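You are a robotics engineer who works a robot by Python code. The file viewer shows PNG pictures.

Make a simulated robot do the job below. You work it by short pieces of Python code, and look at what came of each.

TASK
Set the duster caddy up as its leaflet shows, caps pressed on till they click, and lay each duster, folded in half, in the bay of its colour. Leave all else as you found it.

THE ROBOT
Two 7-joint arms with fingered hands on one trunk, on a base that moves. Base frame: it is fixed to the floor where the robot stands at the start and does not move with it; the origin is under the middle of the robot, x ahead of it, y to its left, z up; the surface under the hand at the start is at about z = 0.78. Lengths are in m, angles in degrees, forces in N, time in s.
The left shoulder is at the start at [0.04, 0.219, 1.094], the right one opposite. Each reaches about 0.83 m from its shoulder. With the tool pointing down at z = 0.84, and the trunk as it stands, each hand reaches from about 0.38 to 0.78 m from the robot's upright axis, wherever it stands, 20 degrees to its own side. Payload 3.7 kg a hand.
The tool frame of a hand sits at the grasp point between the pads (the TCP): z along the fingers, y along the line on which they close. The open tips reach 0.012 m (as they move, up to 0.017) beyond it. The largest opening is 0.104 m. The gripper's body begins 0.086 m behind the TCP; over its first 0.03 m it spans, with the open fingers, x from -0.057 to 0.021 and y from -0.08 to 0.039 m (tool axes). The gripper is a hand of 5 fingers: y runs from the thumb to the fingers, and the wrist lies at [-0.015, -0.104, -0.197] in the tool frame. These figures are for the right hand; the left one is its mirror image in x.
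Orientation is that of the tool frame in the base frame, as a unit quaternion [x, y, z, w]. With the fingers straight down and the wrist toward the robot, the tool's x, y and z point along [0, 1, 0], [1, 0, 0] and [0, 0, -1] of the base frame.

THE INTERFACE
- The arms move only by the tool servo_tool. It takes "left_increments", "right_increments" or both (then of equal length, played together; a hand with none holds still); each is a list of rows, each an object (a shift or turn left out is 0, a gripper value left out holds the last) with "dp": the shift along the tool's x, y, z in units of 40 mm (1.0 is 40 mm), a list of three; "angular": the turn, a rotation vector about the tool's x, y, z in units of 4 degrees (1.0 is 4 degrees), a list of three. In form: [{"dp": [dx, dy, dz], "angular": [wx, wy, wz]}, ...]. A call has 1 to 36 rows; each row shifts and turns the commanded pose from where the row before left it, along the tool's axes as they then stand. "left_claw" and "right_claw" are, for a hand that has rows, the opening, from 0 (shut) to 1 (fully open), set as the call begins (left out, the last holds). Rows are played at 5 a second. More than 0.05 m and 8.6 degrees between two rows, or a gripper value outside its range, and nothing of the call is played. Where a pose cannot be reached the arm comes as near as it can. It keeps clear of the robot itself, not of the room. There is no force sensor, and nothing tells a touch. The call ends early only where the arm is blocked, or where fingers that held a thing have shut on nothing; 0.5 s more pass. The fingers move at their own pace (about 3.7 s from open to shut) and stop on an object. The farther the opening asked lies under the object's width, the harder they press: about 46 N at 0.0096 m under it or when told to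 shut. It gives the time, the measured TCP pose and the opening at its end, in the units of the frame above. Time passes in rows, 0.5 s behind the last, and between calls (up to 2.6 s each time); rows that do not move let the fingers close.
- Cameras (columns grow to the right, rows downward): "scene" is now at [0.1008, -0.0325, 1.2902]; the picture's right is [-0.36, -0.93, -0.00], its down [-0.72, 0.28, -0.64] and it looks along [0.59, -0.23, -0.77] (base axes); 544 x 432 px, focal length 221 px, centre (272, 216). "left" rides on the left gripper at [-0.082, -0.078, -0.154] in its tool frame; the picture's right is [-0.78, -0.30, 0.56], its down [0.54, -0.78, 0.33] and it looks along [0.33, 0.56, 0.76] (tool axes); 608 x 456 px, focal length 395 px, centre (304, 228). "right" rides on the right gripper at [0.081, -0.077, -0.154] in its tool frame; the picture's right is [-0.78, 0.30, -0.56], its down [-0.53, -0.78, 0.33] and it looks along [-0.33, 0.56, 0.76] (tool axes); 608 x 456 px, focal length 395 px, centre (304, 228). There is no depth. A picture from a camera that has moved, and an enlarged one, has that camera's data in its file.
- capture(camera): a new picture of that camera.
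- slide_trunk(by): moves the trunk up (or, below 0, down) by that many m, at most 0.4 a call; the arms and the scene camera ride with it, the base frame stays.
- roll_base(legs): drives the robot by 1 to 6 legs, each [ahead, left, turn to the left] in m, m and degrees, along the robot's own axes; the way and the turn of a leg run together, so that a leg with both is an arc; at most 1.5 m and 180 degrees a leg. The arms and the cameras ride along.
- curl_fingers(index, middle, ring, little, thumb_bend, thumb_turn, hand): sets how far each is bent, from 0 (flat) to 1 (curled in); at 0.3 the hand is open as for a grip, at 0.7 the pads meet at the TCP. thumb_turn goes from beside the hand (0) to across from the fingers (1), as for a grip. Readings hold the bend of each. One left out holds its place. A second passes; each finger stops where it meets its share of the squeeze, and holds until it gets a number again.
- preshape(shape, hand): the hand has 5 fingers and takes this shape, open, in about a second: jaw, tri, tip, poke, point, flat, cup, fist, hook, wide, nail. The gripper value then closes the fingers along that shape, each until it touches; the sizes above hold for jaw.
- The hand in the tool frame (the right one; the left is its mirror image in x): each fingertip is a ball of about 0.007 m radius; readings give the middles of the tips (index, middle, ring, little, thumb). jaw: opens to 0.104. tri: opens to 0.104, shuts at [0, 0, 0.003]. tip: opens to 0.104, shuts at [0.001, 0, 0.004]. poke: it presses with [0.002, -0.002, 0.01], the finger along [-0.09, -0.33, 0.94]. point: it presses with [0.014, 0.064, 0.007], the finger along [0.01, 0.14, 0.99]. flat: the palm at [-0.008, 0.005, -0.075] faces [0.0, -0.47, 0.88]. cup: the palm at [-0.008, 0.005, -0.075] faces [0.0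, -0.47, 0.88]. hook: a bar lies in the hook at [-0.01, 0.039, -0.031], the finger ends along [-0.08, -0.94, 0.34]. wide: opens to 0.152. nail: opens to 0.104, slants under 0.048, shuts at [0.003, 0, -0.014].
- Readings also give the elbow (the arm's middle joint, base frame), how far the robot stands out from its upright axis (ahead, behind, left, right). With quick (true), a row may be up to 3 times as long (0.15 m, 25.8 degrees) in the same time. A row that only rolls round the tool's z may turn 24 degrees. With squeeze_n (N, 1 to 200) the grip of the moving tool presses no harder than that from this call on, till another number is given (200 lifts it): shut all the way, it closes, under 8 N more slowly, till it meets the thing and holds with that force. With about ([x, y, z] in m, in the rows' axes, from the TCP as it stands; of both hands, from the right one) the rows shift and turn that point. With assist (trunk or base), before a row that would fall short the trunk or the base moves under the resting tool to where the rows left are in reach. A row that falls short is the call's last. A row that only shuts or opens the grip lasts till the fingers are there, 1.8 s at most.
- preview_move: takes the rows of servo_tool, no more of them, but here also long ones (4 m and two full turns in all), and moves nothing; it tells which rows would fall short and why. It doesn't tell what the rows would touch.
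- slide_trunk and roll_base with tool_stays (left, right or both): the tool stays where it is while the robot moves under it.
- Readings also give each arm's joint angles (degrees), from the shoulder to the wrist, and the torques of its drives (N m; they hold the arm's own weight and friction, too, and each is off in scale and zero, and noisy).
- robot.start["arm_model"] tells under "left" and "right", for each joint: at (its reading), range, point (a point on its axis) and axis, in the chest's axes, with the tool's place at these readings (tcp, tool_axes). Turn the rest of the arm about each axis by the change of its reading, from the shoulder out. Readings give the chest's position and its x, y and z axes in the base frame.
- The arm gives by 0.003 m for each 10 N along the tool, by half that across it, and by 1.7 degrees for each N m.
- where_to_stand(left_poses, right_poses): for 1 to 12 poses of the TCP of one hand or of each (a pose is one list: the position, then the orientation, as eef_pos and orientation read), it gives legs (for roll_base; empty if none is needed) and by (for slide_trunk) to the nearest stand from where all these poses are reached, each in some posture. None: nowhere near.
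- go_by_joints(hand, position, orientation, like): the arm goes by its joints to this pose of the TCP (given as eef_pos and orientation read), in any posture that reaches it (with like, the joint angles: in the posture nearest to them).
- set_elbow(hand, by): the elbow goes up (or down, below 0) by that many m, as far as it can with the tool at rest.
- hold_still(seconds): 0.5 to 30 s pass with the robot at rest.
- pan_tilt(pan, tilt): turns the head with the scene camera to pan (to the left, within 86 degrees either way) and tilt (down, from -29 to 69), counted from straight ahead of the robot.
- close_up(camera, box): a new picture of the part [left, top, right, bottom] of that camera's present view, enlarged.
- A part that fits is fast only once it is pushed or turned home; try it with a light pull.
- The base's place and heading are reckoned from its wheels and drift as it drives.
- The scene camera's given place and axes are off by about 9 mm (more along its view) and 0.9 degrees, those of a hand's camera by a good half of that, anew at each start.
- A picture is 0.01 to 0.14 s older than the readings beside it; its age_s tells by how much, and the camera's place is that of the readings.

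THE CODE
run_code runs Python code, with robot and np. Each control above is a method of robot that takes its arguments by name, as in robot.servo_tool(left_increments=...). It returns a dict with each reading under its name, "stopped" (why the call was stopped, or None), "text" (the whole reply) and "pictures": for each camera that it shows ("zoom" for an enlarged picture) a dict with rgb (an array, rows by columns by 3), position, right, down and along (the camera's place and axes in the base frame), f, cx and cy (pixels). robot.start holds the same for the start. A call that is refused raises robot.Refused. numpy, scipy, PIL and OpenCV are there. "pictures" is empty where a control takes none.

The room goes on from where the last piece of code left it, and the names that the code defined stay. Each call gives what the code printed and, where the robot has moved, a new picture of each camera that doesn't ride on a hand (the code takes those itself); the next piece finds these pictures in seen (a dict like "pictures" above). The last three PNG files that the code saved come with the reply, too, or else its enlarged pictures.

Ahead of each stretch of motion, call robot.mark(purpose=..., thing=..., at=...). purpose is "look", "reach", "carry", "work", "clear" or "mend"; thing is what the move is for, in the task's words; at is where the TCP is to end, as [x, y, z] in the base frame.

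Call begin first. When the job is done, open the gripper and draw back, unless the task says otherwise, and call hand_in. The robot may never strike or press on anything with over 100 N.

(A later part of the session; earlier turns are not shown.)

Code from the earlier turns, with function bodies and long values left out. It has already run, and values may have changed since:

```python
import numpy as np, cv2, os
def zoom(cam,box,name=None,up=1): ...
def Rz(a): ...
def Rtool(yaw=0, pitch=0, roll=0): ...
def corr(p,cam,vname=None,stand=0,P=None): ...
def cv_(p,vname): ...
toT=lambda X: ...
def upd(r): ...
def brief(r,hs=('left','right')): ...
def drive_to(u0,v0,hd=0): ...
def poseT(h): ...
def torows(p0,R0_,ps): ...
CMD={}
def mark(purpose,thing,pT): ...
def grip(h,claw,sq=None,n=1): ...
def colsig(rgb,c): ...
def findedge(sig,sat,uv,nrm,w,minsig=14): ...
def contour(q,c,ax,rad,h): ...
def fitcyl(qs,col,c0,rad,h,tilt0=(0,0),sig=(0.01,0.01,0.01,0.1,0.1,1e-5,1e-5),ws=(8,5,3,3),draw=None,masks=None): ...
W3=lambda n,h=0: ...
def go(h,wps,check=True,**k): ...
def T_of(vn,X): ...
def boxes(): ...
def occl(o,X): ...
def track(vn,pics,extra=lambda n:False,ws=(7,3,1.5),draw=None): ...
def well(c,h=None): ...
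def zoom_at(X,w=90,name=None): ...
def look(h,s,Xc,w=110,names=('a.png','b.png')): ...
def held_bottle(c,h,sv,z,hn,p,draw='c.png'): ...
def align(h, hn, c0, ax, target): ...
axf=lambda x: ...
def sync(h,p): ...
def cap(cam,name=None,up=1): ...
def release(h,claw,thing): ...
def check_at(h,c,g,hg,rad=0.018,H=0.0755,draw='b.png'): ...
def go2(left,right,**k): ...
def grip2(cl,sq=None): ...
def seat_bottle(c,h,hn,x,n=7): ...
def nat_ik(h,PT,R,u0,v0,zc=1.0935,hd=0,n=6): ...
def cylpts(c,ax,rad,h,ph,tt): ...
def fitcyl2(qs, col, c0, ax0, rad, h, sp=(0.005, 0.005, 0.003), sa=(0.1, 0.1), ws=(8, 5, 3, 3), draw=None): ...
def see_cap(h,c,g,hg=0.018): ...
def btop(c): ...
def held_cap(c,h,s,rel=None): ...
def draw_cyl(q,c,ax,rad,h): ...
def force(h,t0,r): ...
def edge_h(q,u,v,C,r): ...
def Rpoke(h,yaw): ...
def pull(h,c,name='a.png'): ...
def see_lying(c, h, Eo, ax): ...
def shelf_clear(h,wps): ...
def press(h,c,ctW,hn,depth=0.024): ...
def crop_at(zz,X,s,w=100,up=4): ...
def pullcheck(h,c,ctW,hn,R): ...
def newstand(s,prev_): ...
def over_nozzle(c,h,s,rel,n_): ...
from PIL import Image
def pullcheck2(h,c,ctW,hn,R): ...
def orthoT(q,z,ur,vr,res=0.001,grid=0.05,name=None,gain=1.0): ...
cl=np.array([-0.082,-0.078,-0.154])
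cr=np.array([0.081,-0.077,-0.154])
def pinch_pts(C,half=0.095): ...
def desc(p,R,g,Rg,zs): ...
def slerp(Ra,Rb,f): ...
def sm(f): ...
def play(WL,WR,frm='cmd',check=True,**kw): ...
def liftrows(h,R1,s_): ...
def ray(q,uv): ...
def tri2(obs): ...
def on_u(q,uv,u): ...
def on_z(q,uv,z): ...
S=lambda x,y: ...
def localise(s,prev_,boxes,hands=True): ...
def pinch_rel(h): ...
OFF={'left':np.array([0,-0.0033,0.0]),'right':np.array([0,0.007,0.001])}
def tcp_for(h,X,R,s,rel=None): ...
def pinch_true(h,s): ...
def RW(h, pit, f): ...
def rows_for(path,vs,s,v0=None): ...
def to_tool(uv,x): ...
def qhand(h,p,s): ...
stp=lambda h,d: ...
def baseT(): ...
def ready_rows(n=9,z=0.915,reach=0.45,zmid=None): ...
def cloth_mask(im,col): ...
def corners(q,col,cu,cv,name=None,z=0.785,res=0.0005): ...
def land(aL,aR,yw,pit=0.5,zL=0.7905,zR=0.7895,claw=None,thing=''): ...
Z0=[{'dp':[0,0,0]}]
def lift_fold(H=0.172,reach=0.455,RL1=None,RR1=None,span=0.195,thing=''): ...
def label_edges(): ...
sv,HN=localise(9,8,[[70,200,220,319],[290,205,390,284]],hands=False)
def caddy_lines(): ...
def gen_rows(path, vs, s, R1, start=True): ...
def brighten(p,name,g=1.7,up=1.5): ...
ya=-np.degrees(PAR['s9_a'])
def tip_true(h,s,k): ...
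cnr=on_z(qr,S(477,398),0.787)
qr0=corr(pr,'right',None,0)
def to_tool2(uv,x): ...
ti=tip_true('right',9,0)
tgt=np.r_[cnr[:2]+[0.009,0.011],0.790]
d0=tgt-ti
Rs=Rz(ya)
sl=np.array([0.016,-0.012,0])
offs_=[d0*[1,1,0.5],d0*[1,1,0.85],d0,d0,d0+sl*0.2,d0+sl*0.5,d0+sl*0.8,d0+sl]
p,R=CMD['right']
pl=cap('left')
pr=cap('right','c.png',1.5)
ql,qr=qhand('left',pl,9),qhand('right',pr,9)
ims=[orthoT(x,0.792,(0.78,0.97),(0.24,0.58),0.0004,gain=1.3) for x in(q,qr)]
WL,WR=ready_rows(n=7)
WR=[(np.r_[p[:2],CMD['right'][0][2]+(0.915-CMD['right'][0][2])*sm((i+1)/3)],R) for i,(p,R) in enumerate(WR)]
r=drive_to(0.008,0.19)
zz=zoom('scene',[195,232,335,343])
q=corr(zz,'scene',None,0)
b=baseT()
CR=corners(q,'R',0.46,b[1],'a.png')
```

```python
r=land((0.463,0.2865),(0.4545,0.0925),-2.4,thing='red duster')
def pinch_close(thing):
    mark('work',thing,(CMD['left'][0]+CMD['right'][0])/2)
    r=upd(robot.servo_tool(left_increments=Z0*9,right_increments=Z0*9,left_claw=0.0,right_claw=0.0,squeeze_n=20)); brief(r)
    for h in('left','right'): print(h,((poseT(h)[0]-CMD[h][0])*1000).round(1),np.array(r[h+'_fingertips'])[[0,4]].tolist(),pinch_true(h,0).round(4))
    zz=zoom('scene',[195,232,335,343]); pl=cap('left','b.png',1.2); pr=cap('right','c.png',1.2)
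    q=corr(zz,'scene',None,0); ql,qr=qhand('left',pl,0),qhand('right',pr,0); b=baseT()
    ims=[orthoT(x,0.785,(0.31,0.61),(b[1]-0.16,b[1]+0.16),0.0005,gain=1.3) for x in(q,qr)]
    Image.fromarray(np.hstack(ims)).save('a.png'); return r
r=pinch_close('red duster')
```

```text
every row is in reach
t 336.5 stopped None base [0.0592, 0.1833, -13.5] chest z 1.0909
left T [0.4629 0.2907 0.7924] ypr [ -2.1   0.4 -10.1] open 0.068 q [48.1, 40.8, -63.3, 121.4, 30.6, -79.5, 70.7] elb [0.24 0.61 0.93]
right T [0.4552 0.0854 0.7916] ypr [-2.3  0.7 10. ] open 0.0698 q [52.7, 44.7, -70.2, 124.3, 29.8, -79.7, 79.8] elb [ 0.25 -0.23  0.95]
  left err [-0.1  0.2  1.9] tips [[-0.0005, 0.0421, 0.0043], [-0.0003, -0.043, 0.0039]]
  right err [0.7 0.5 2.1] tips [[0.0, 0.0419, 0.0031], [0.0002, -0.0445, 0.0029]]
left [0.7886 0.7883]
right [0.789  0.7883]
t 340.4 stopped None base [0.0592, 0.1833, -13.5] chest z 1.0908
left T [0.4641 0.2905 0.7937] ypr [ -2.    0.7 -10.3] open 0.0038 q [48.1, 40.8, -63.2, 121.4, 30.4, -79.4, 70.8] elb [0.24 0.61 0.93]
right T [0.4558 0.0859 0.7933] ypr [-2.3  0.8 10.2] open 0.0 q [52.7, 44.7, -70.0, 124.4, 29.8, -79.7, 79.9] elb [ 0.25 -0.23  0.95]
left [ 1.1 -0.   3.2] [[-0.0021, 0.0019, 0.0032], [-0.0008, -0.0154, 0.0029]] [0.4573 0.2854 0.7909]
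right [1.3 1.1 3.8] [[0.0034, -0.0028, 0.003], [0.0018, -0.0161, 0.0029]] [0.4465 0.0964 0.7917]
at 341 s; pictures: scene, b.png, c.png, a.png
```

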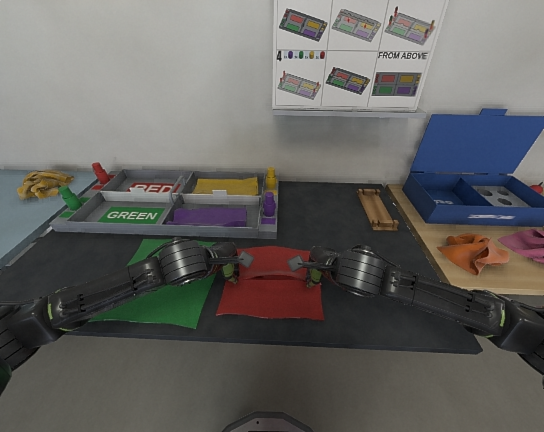

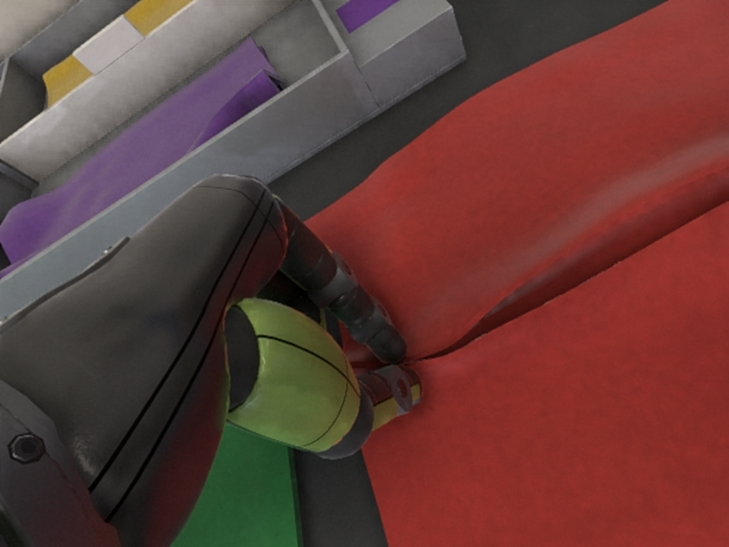

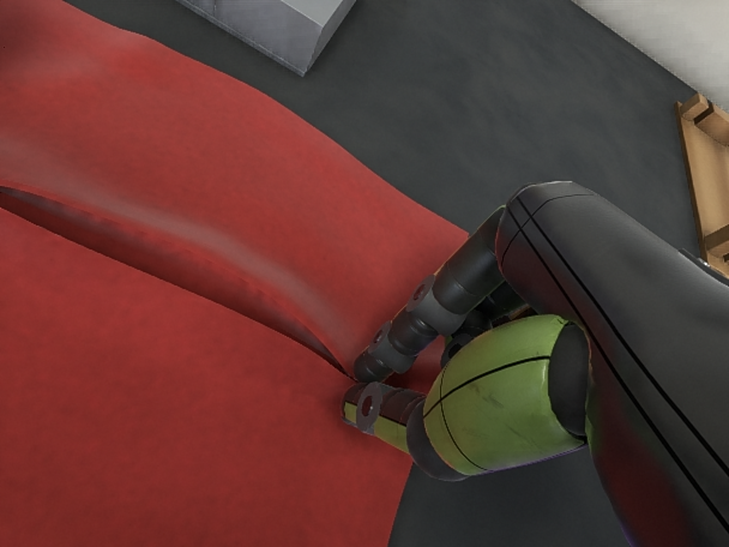

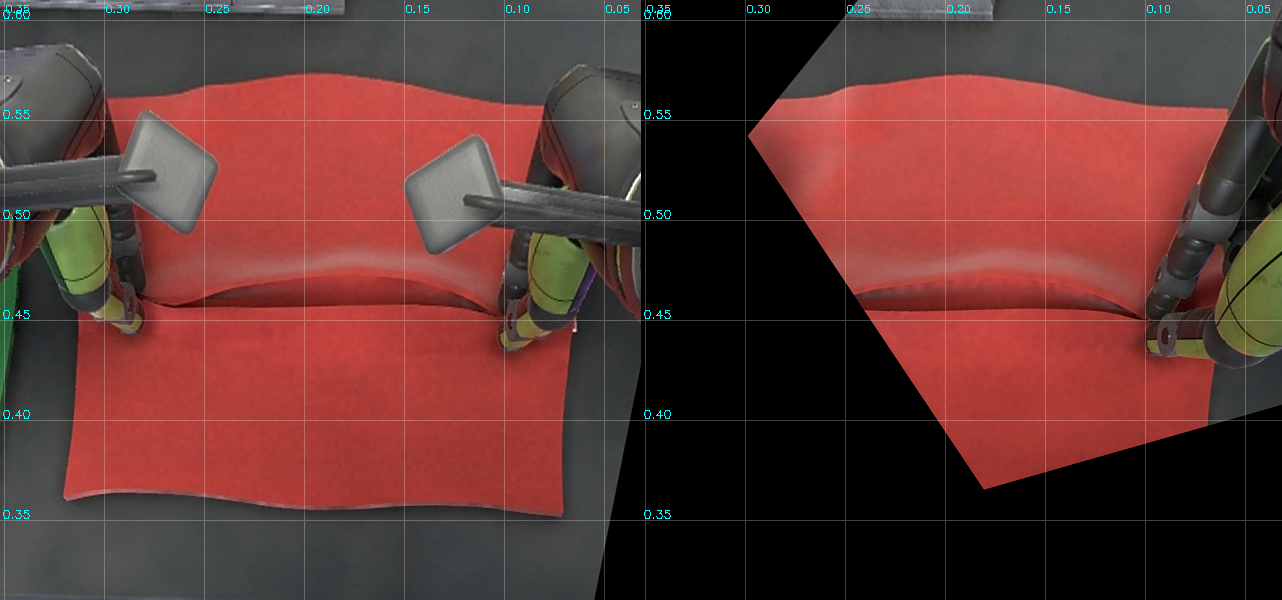

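```python
brighten(zoom('left',[280,255,400,345]),'a.png',1.4); brighten(zoom('right',[240,260,380,365]),'b.png',1.6); brighten(zoom('scene',[215,255,330,310]),'c.png',1.3)
```

```text
at 341 s; pictures: a.png, b.png, c.png
```

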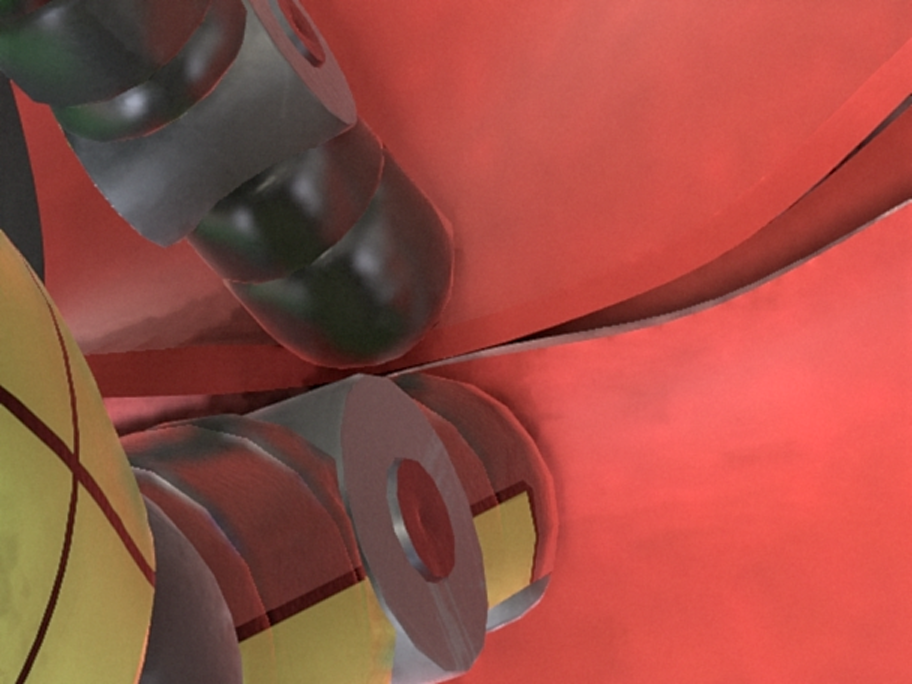

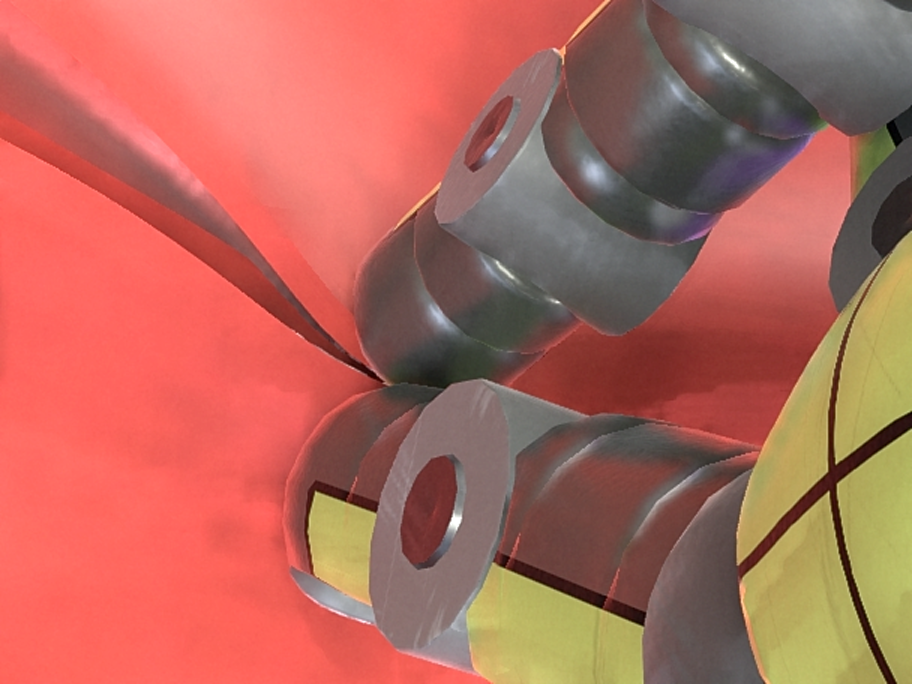

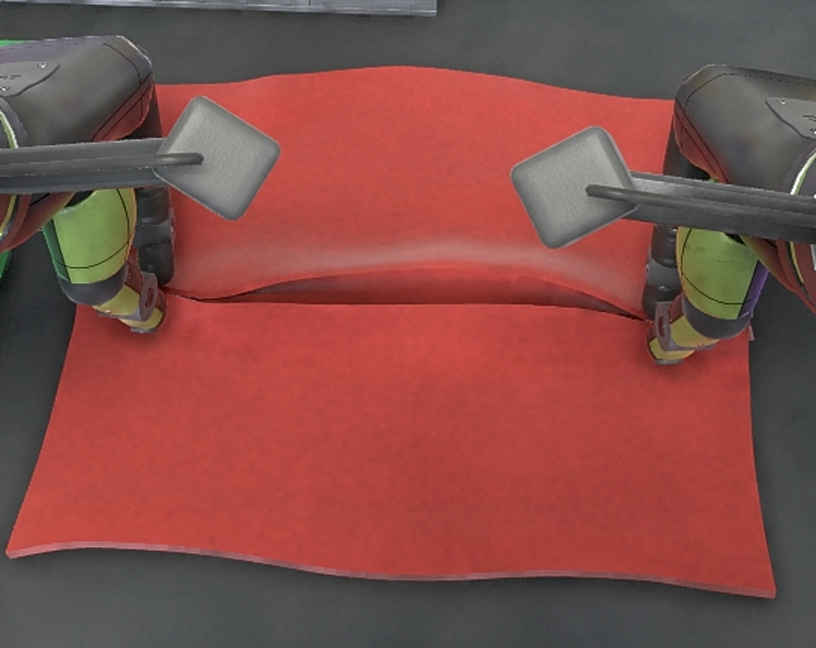

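```python
mark('work','red duster',(CMD['left'][0]+CMD['right'][0])/2+[0,0,0.04])
r=play([stp('left',[0,0,d]) for d in(0.005,0.013,0.026,0.04)],[stp('right',[0,0,d]) for d in(0.005,0.013,0.026,0.04)],check=False)
brighten(zoom('scene',[200,235,340,335]),'a.png',1.2); cap('left','b.png',1.5); cap('right','c.png',1.5);
```

```text
t 341.9 stopped None base [0.0592, 0.1833, -13.5] chest z 1.0905
left T [0.463  0.2903 0.8304] ypr [ -2.5   0.5 -10.2] open 0.0014 q [52.8, 40.9, -61.5, 123.9, 36.0, -84.0, 70.6] elb [0.26 0.61 0.95]
right T [0.4546 0.0856 0.8293] ypr [-2.4  0.6 10.1] open 0.0 q [56.5, 44.5, -66.9, 126.9, 35.5, -84.7, 79.0] elb [ 0.25 -0.23  0.97]
  left err [ 0.  -0.2 -0.1] tips [[-0.003, 0.0015, 0.0026], [-0.0012, -0.0139, 0.003]]
  right err [ 0.2  0.8 -0.2] tips [[0.0034, -0.0028, 0.003], [0.0005, -0.0138, 0.0033]]
at 342 s; pictures: scene, a.png, b.png, c.png
```

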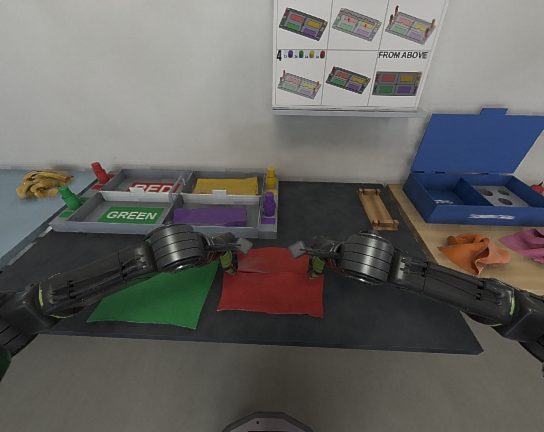

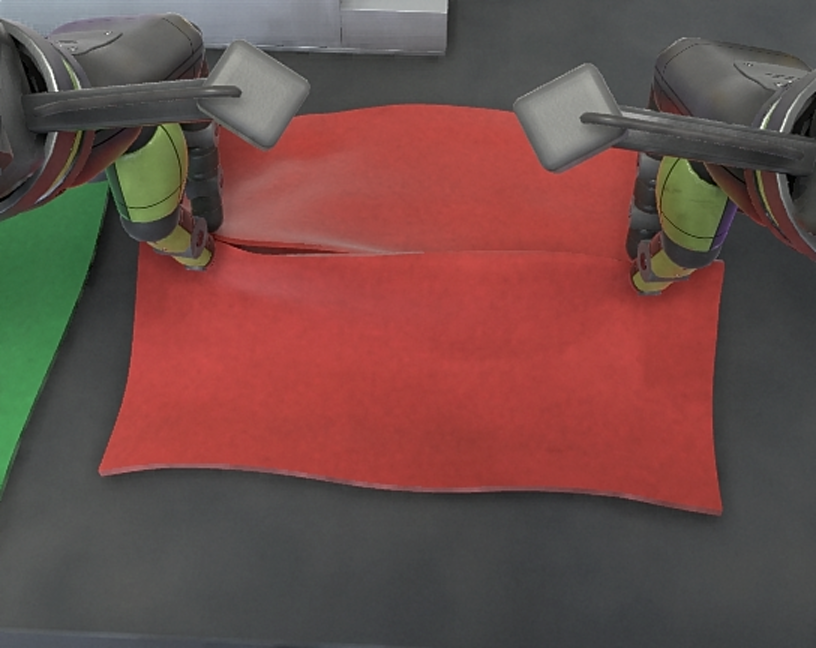

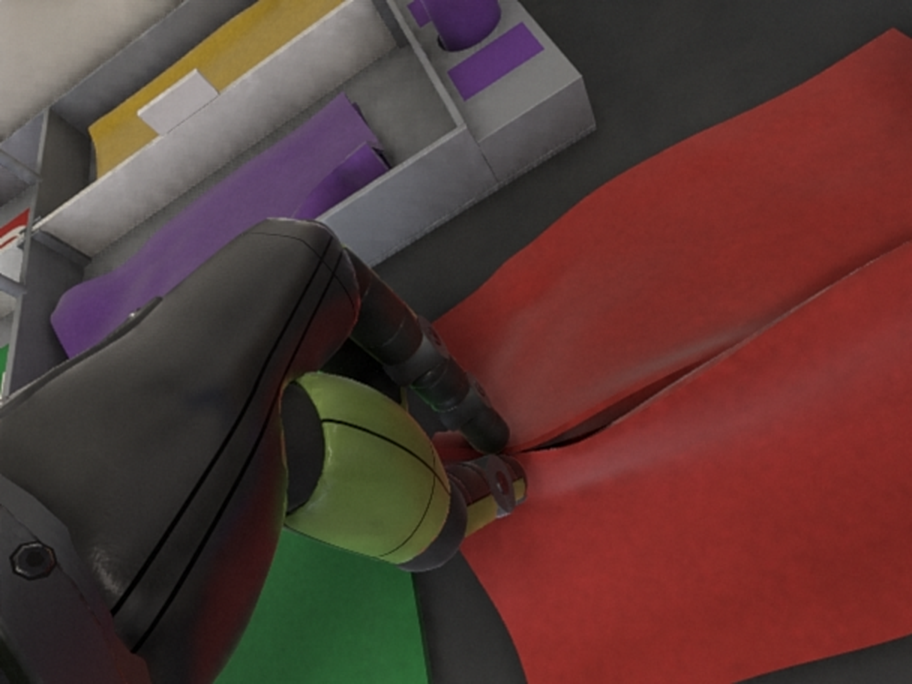

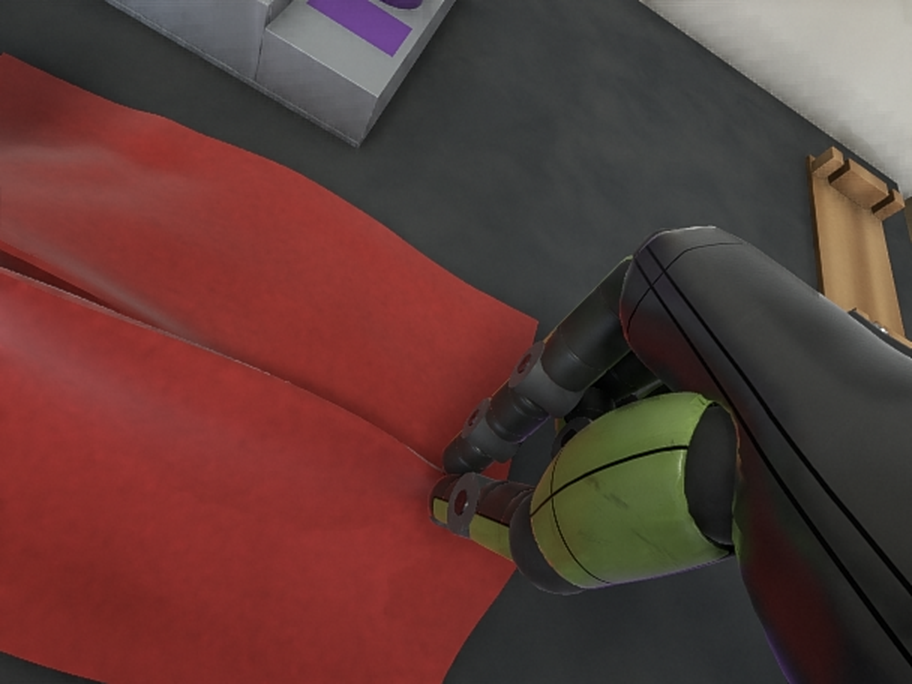

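```python
mark('mend','red duster',CMD['right'][0]-[0,0,0.04])
p,R=CMD['right']
WR=[(p+np.array(o),R) for o in([-0.002,0,-0.012],[-0.004,0,-0.026],[-0.005,0,-0.036],[-0.005,0,-0.0405])]
r=upd(robot.servo_tool(right_increments=torows(p,R,WR))); CMD['right']=WR[-1]; brief(r,['right'])
r=grip('right',0.34,20)
def see_flat():
    zz=zoom('scene',[195,232,335,343]); pr=cap('right','c.png',1.4); brighten(zz,'b.png',1.2)
    q=corr(zz,'scene',None,0); qr=qhand('right',pr,0); b=baseT()
    ims=[orthoT(x,0.785,(0.31,0.61),(b[1]-0.16,b[1]+0.16),0.0005,gain=1.3) for x in(q,qr)]
    Image.fromarray(np.hstack(ims)).save('a.png')
see_flat(); print([tip_true('right',0,k).round(4) for k in(0,4)])
```

```text
t 343.2 stopped None base [0.0592, 0.1833, -13.5] chest z 1.0906
right T [0.4504 0.0871 0.7947] ypr [-2.3  0.8 10.3] open 0.0 q [51.8, 44.7, -69.1, 125.5, 29.5, -80.6, 79.8] elb [ 0.24 -0.23  0.95]
t 344.5 stopped None base [0.0592, 0.1833, -13.5] chest z 1.0905
right T [0.449  0.0863 0.7911] ypr [-2.2  0.4 10.1] open 0.0365 q [51.6, 44.7, -69.3, 125.4, 29.4, -80.6, 79.8] elb [ 0.24 -0.23  0.95]
  tips [[0.0001, 0.023, 0.0029], [-0.0091, -0.0037, -0.0481], [0.0008, -0.0222, 0.0029]]
[array([0.4726, 0.0927, 0.7878]), array([0.4274, 0.0952, 0.7876])]
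at 345 s; pictures: scene, c.png, b.png, a.png
```

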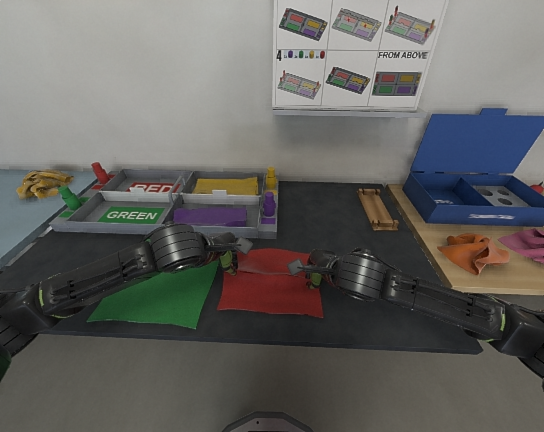

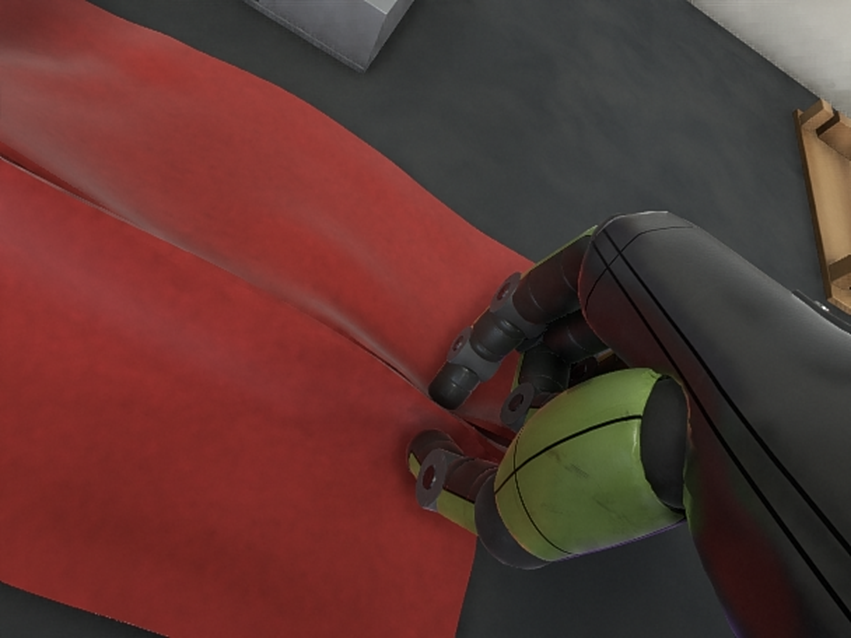

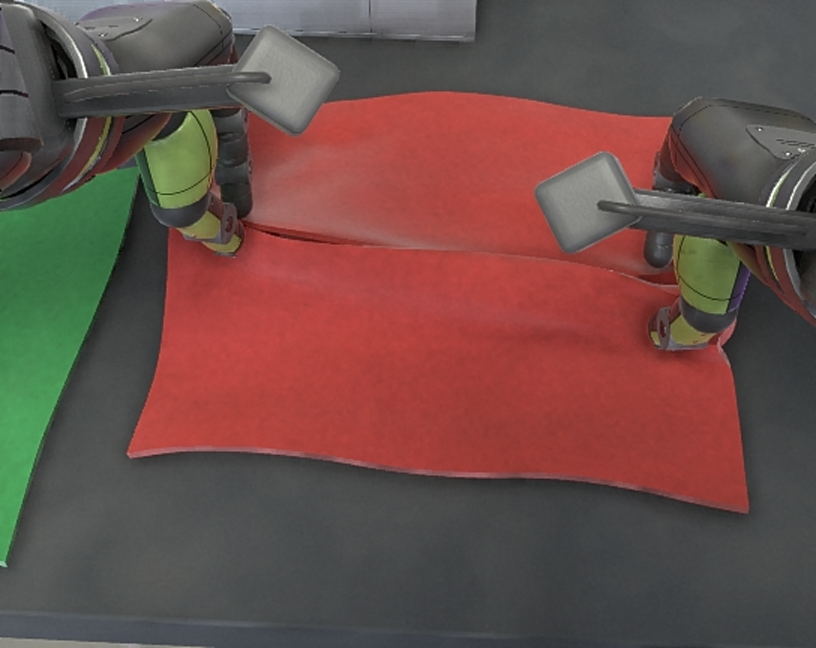

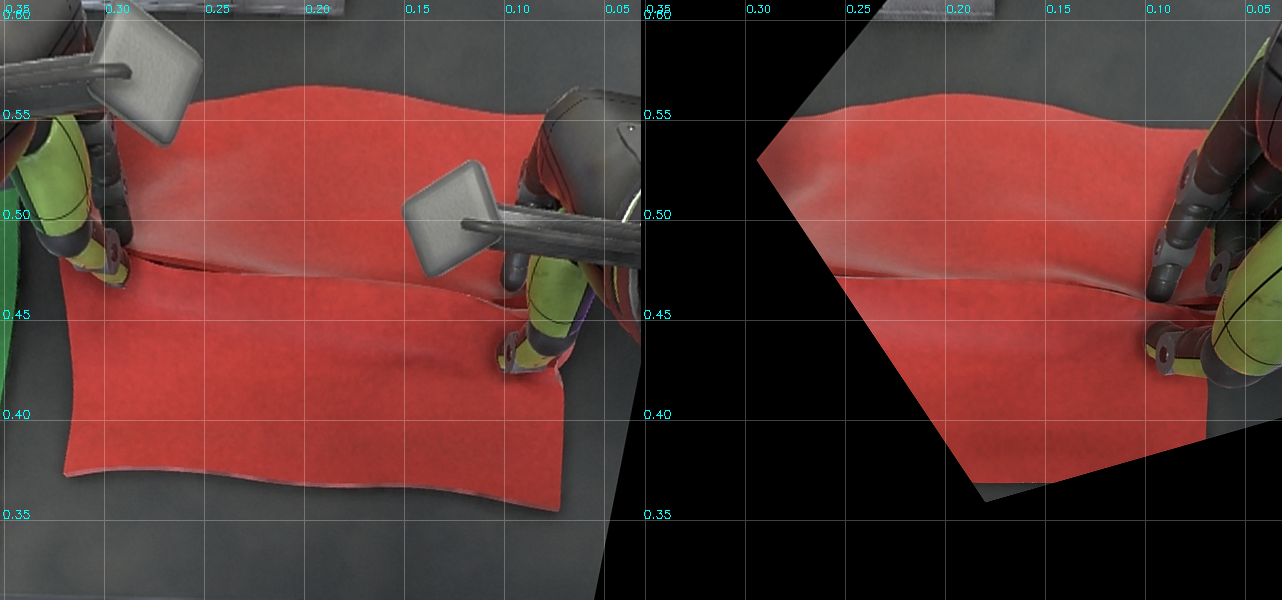

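```python
p,R=CMD['right']; R2=Rtool(-2.4,-1.5,10); WR=[(p+[0.0005,0,-0.0015],R2)]*5
mark('mend','red duster',WR[-1][0])
r=upd(robot.servo_tool(right_increments=torows(p,R,WR),right_claw=0.0,squeeze_n=20)); CMD['right']=WR[-1]; brief(r,['right'])
print(((poseT('right')[0]-CMD['right'][0])*1000).round(1),np.array(r['right_fingertips'])[[0,4]].tolist(),pinch_true('right',0).round(4))
see_flat(); brighten(zoom('right',[240,260,380,365]),'b.png',1.6)
```

```text
t 346.3 stopped None base [0.0592, 0.1832, -13.5] chest z 1.0907
right T [0.4504 0.0855 0.7905] ypr [-2.2 -1.3 10.3] open 0.0128 q [52.0, 44.5, -68.8, 124.2, 31.9, -80.4, 78.8] elb [ 0.24 -0.23  0.95]
[0.5 0.7 3. ] [[0.0051, 0.0107, 0.003], [0.0033, -0.0071, 0.0002]] [0.4524 0.0969 0.7906]
at 346 s; pictures: scene, c.png, a.png, b.png
```

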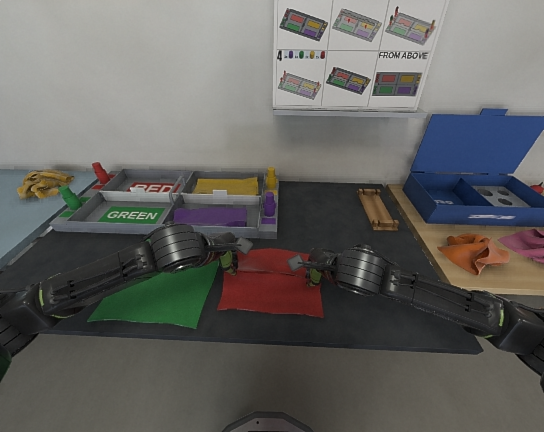

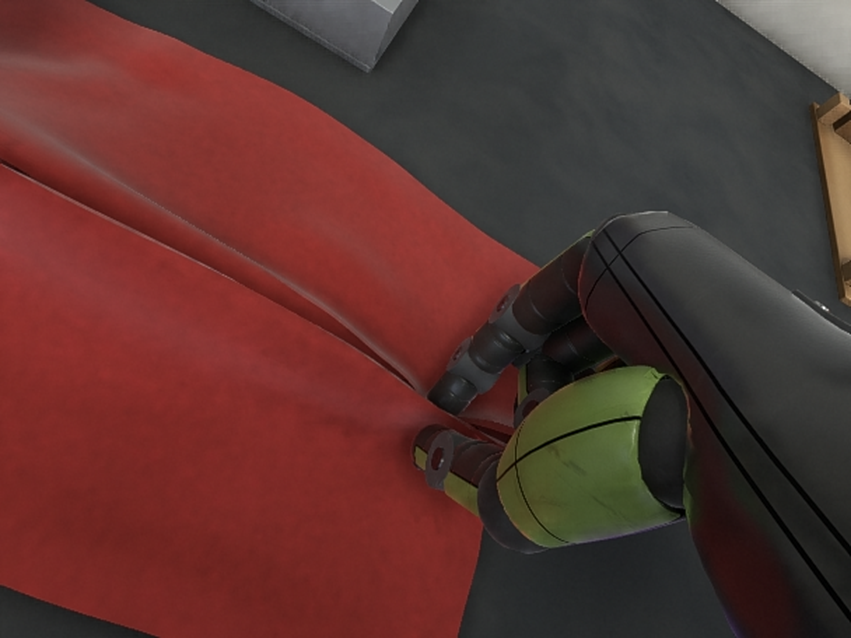

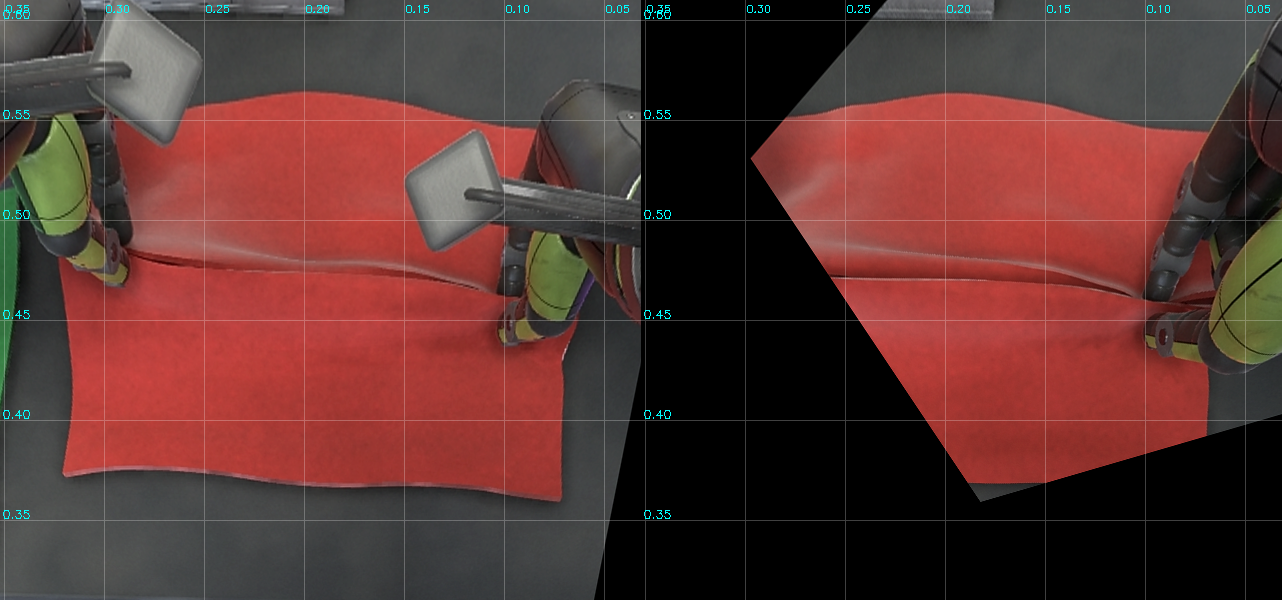

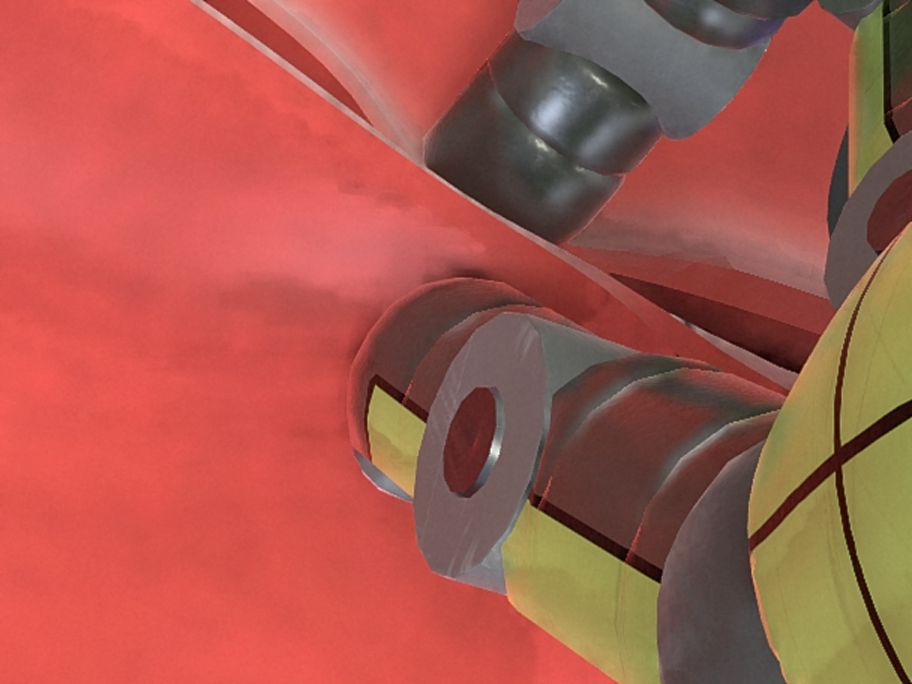

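```python
p,R=CMD['right']; WR=[(p+[0,0,d],R) for d in(0.006,0.015,0.028,0.042)]
mark('work','red duster',WR[-1][0])
r=upd(robot.servo_tool(right_increments=torows(p,R,WR))); CMD['right']=WR[-1]; brief(r,['right']); print(np.array(r['right_fingertips'])[[0,4]].tolist())
see_flat()
```

```text
t 347.7 stopped None base [0.0592, 0.1832, -13.5] chest z 1.0896
right T [0.4502 0.0854 0.8298] ypr [-2.2 -1.3 10.2] open 0.0115 q [57.3, 44.7, -66.8, 126.8, 38.1, -85.2, 78.9] elb [ 0.26 -0.23  0.97]
[[0.0036, 0.0115, 0.0023], [0.002, -0.0073, 0.0014]]
at 348 s; pictures: scene, c.png, b.png, a.png
```

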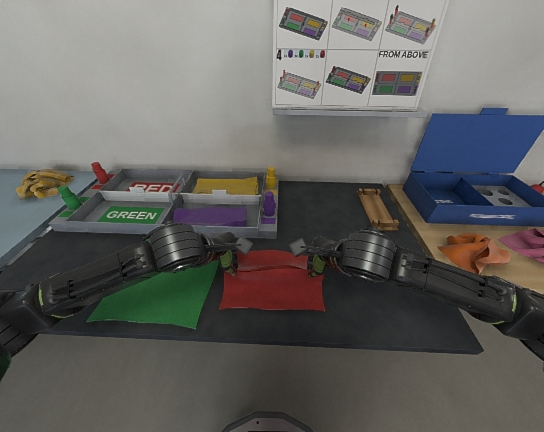

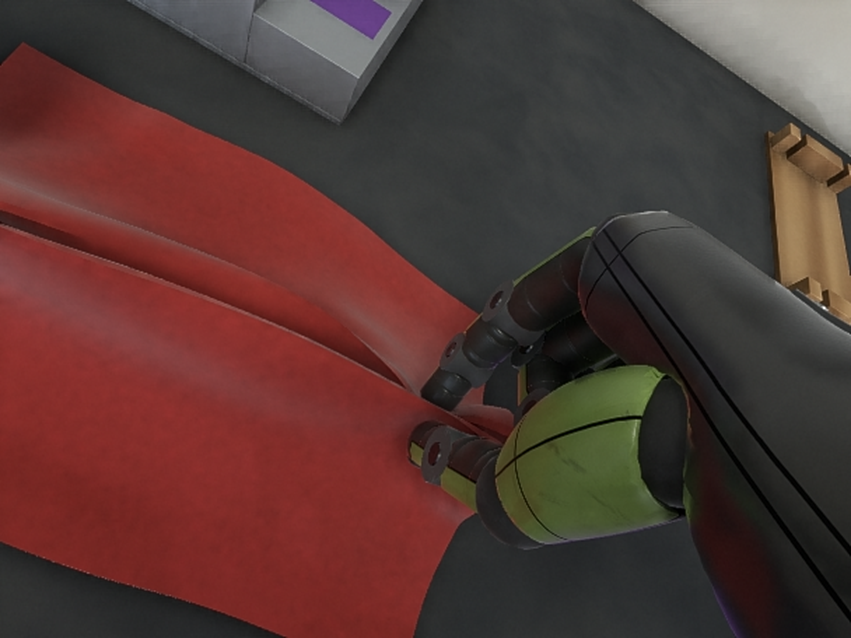

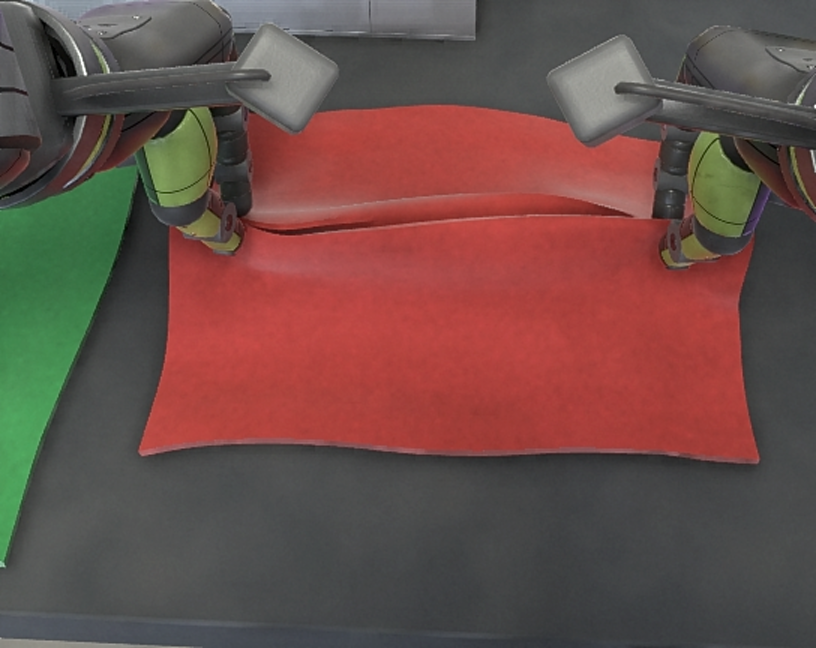

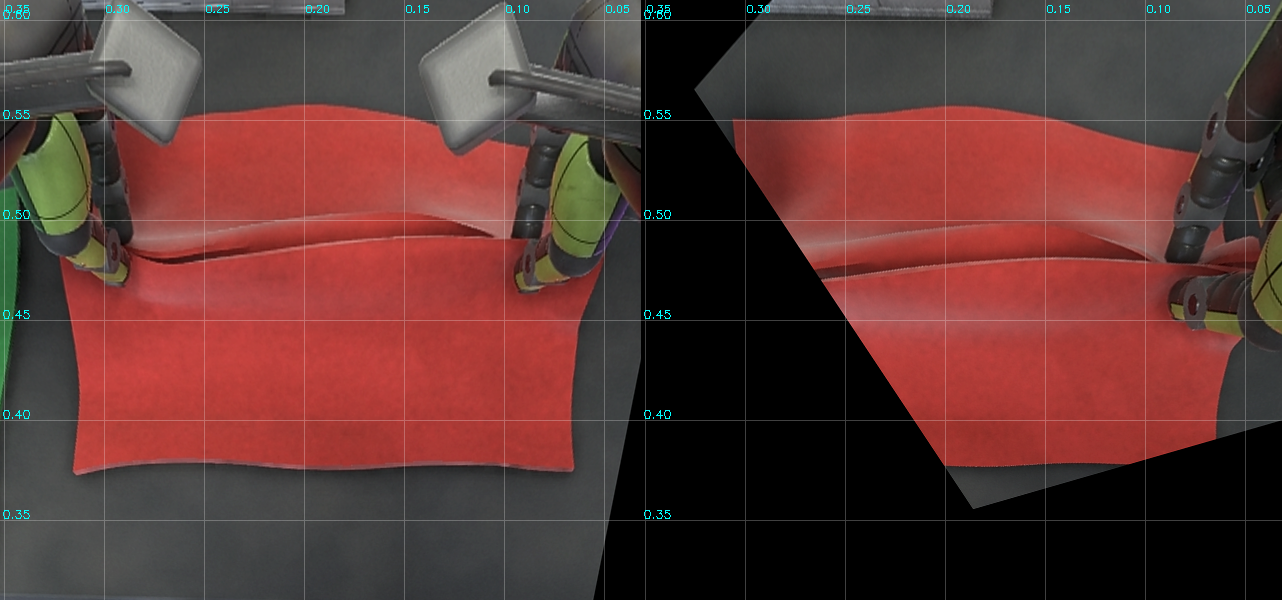

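```python
def lift_more(ztop,reach,RL1,RR1,span,thing,fr=(0.08,0.22,0.4,0.58,0.75,0.89,0.97,1.0)):
    b=baseT(); P={h:pinch_true(h,0) for h in('left','right')}; vm=(P['left'][1]+P['right'][1])/2; out=[]
    for h,s_,R1 in(('left',1,RL1),('right',-1,RR1)):
        p,R=CMD[h]; rel=pinch_rel(h); x0=p+R@rel; g=np.array([b[0]+reach,vm+s_*span/2,ztop])-OFF[h]; W=[]
        for f in fr:
            Rr=slerp(R,R1,sm(f)); x=np.r_[x0[:2]+(g[:2]-x0[:2])*sm(f),x0[2]+(g[2]-x0[2])*f]; W.append((x-Rr@rel,Rr))
        out.append(W)
    mark('work',thing,(out[0][-1][0]+out[1][-1][0])/2); return play(*out)
r=lift_more(0.968,0.44,Rtool(-4,6,-5),Rtool(4,6,5),0.191,'red duster')
zz=zoom('scene',[195,195,345,314],'a.png',1.5); cap('left','b.png',1.2); cap('right','c.png',1.2);
```

```text
every row is in reach
t 350.0 stopped None base [0.0592, 0.1833, -13.5] chest z 1.0897
left T [0.4607 0.2904 0.9714] ypr [-3.8  6.2 -4.9] open 0.0013 q [71.3, 35.7, -54.4, 127.7, 48.8, -102.8, 69.1] elb [0.31 0.59 1.02]
right T [0.4531 0.0859 0.9685] ypr [4.3 5.6 5. ] open 0.0104 q [75.1, 41.6, -58.7, 129.9, 53.1, -98.2, 71.5] elb [ 0.29 -0.22  1.04]
  left err [ 0.1 -0.4  0.2] tips [[-0.003, 0.0015, 0.0026], [-0.0012, -0.0139, 0.003]]
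  right err [0.6 1.4 0.1] tips [[0.0014, 0.0122, 0.0036], [0.0008, -0.0056, 0.0012]]
at 351 s; pictures: scene, a.png, b.png, c.png
```

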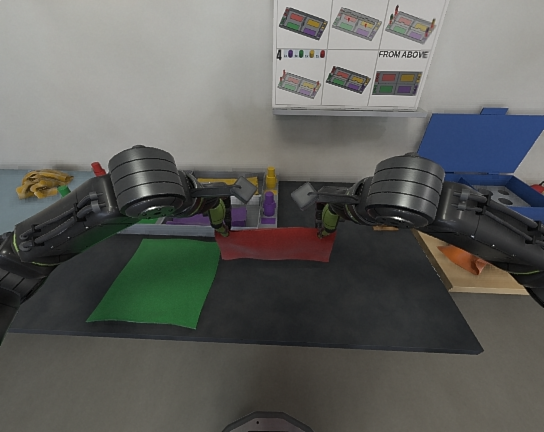

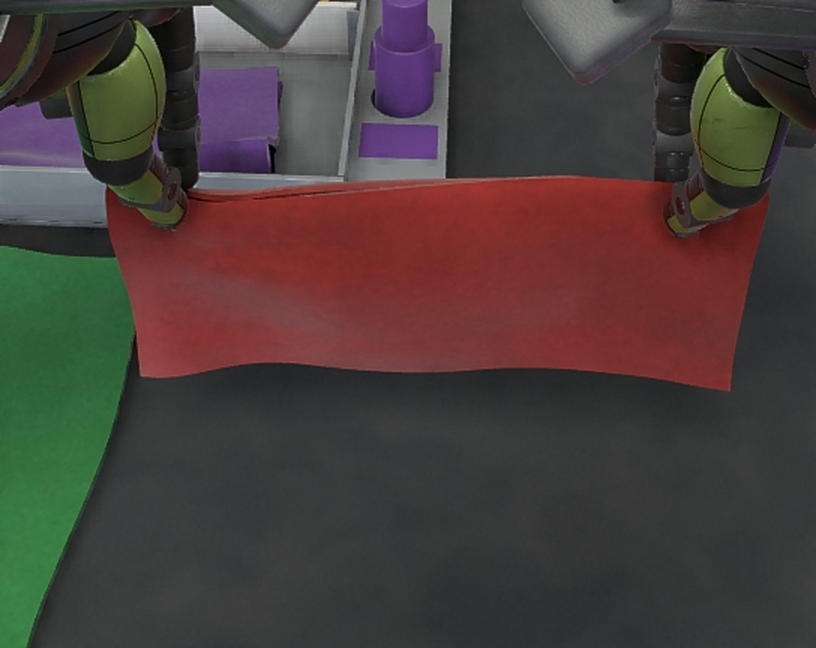

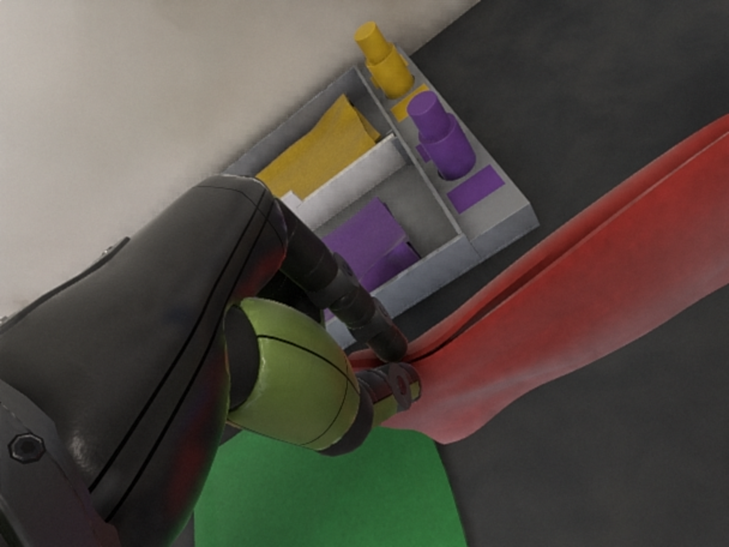

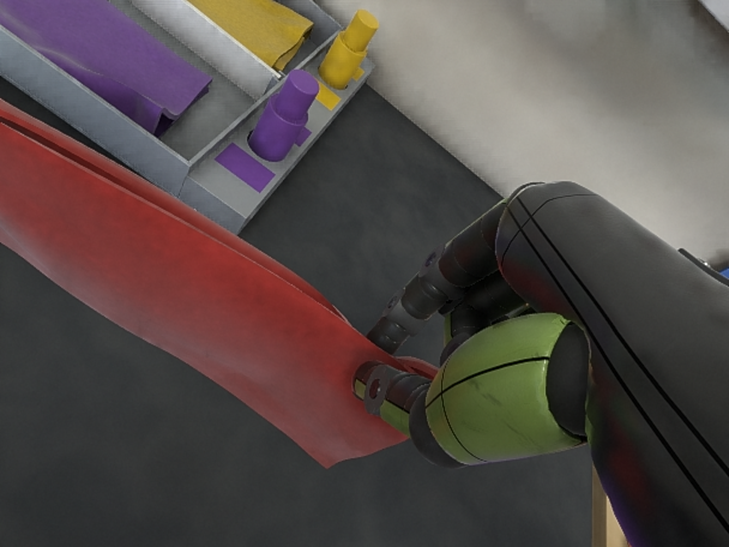

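```python
brighten(zoom('right',[70,35,200,133]),'b.png',1.9); brighten(zoom('right',[180,0,290,83]),'c.png',1.6)
mark('carry','red duster',[0.615,0.695,0.968])
r=drive_to(0.176,0.690)
for h in('left','right'): CMD[h]=poseT(h)
zz=zoom('scene',[195,185,355,312],'a.png',1.5)
```

```text
t 355.4 stopped None base [0.323, 0.63, -13.8] chest z 1.0896
left T [0.6184 0.7805 0.9714] ypr [-3.9  6.2 -5. ] open 0.0013 q [71.4, 35.5, -54.5, 127.8, 48.8, -103.0, 69.3] elb [0.46 1.07 1.02]
right T [0.6098 0.5755 0.9688] ypr [4.  6.  4.8] open 0.0104 q [74.9, 42.0, -58.6, 130.5, 52.7, -98.0, 71.7] elb [0.45 0.27 1.04]
base T [0.166 0.688 0.   ]
at 356 s; pictures: scene, b.png, c.png, a.png
```

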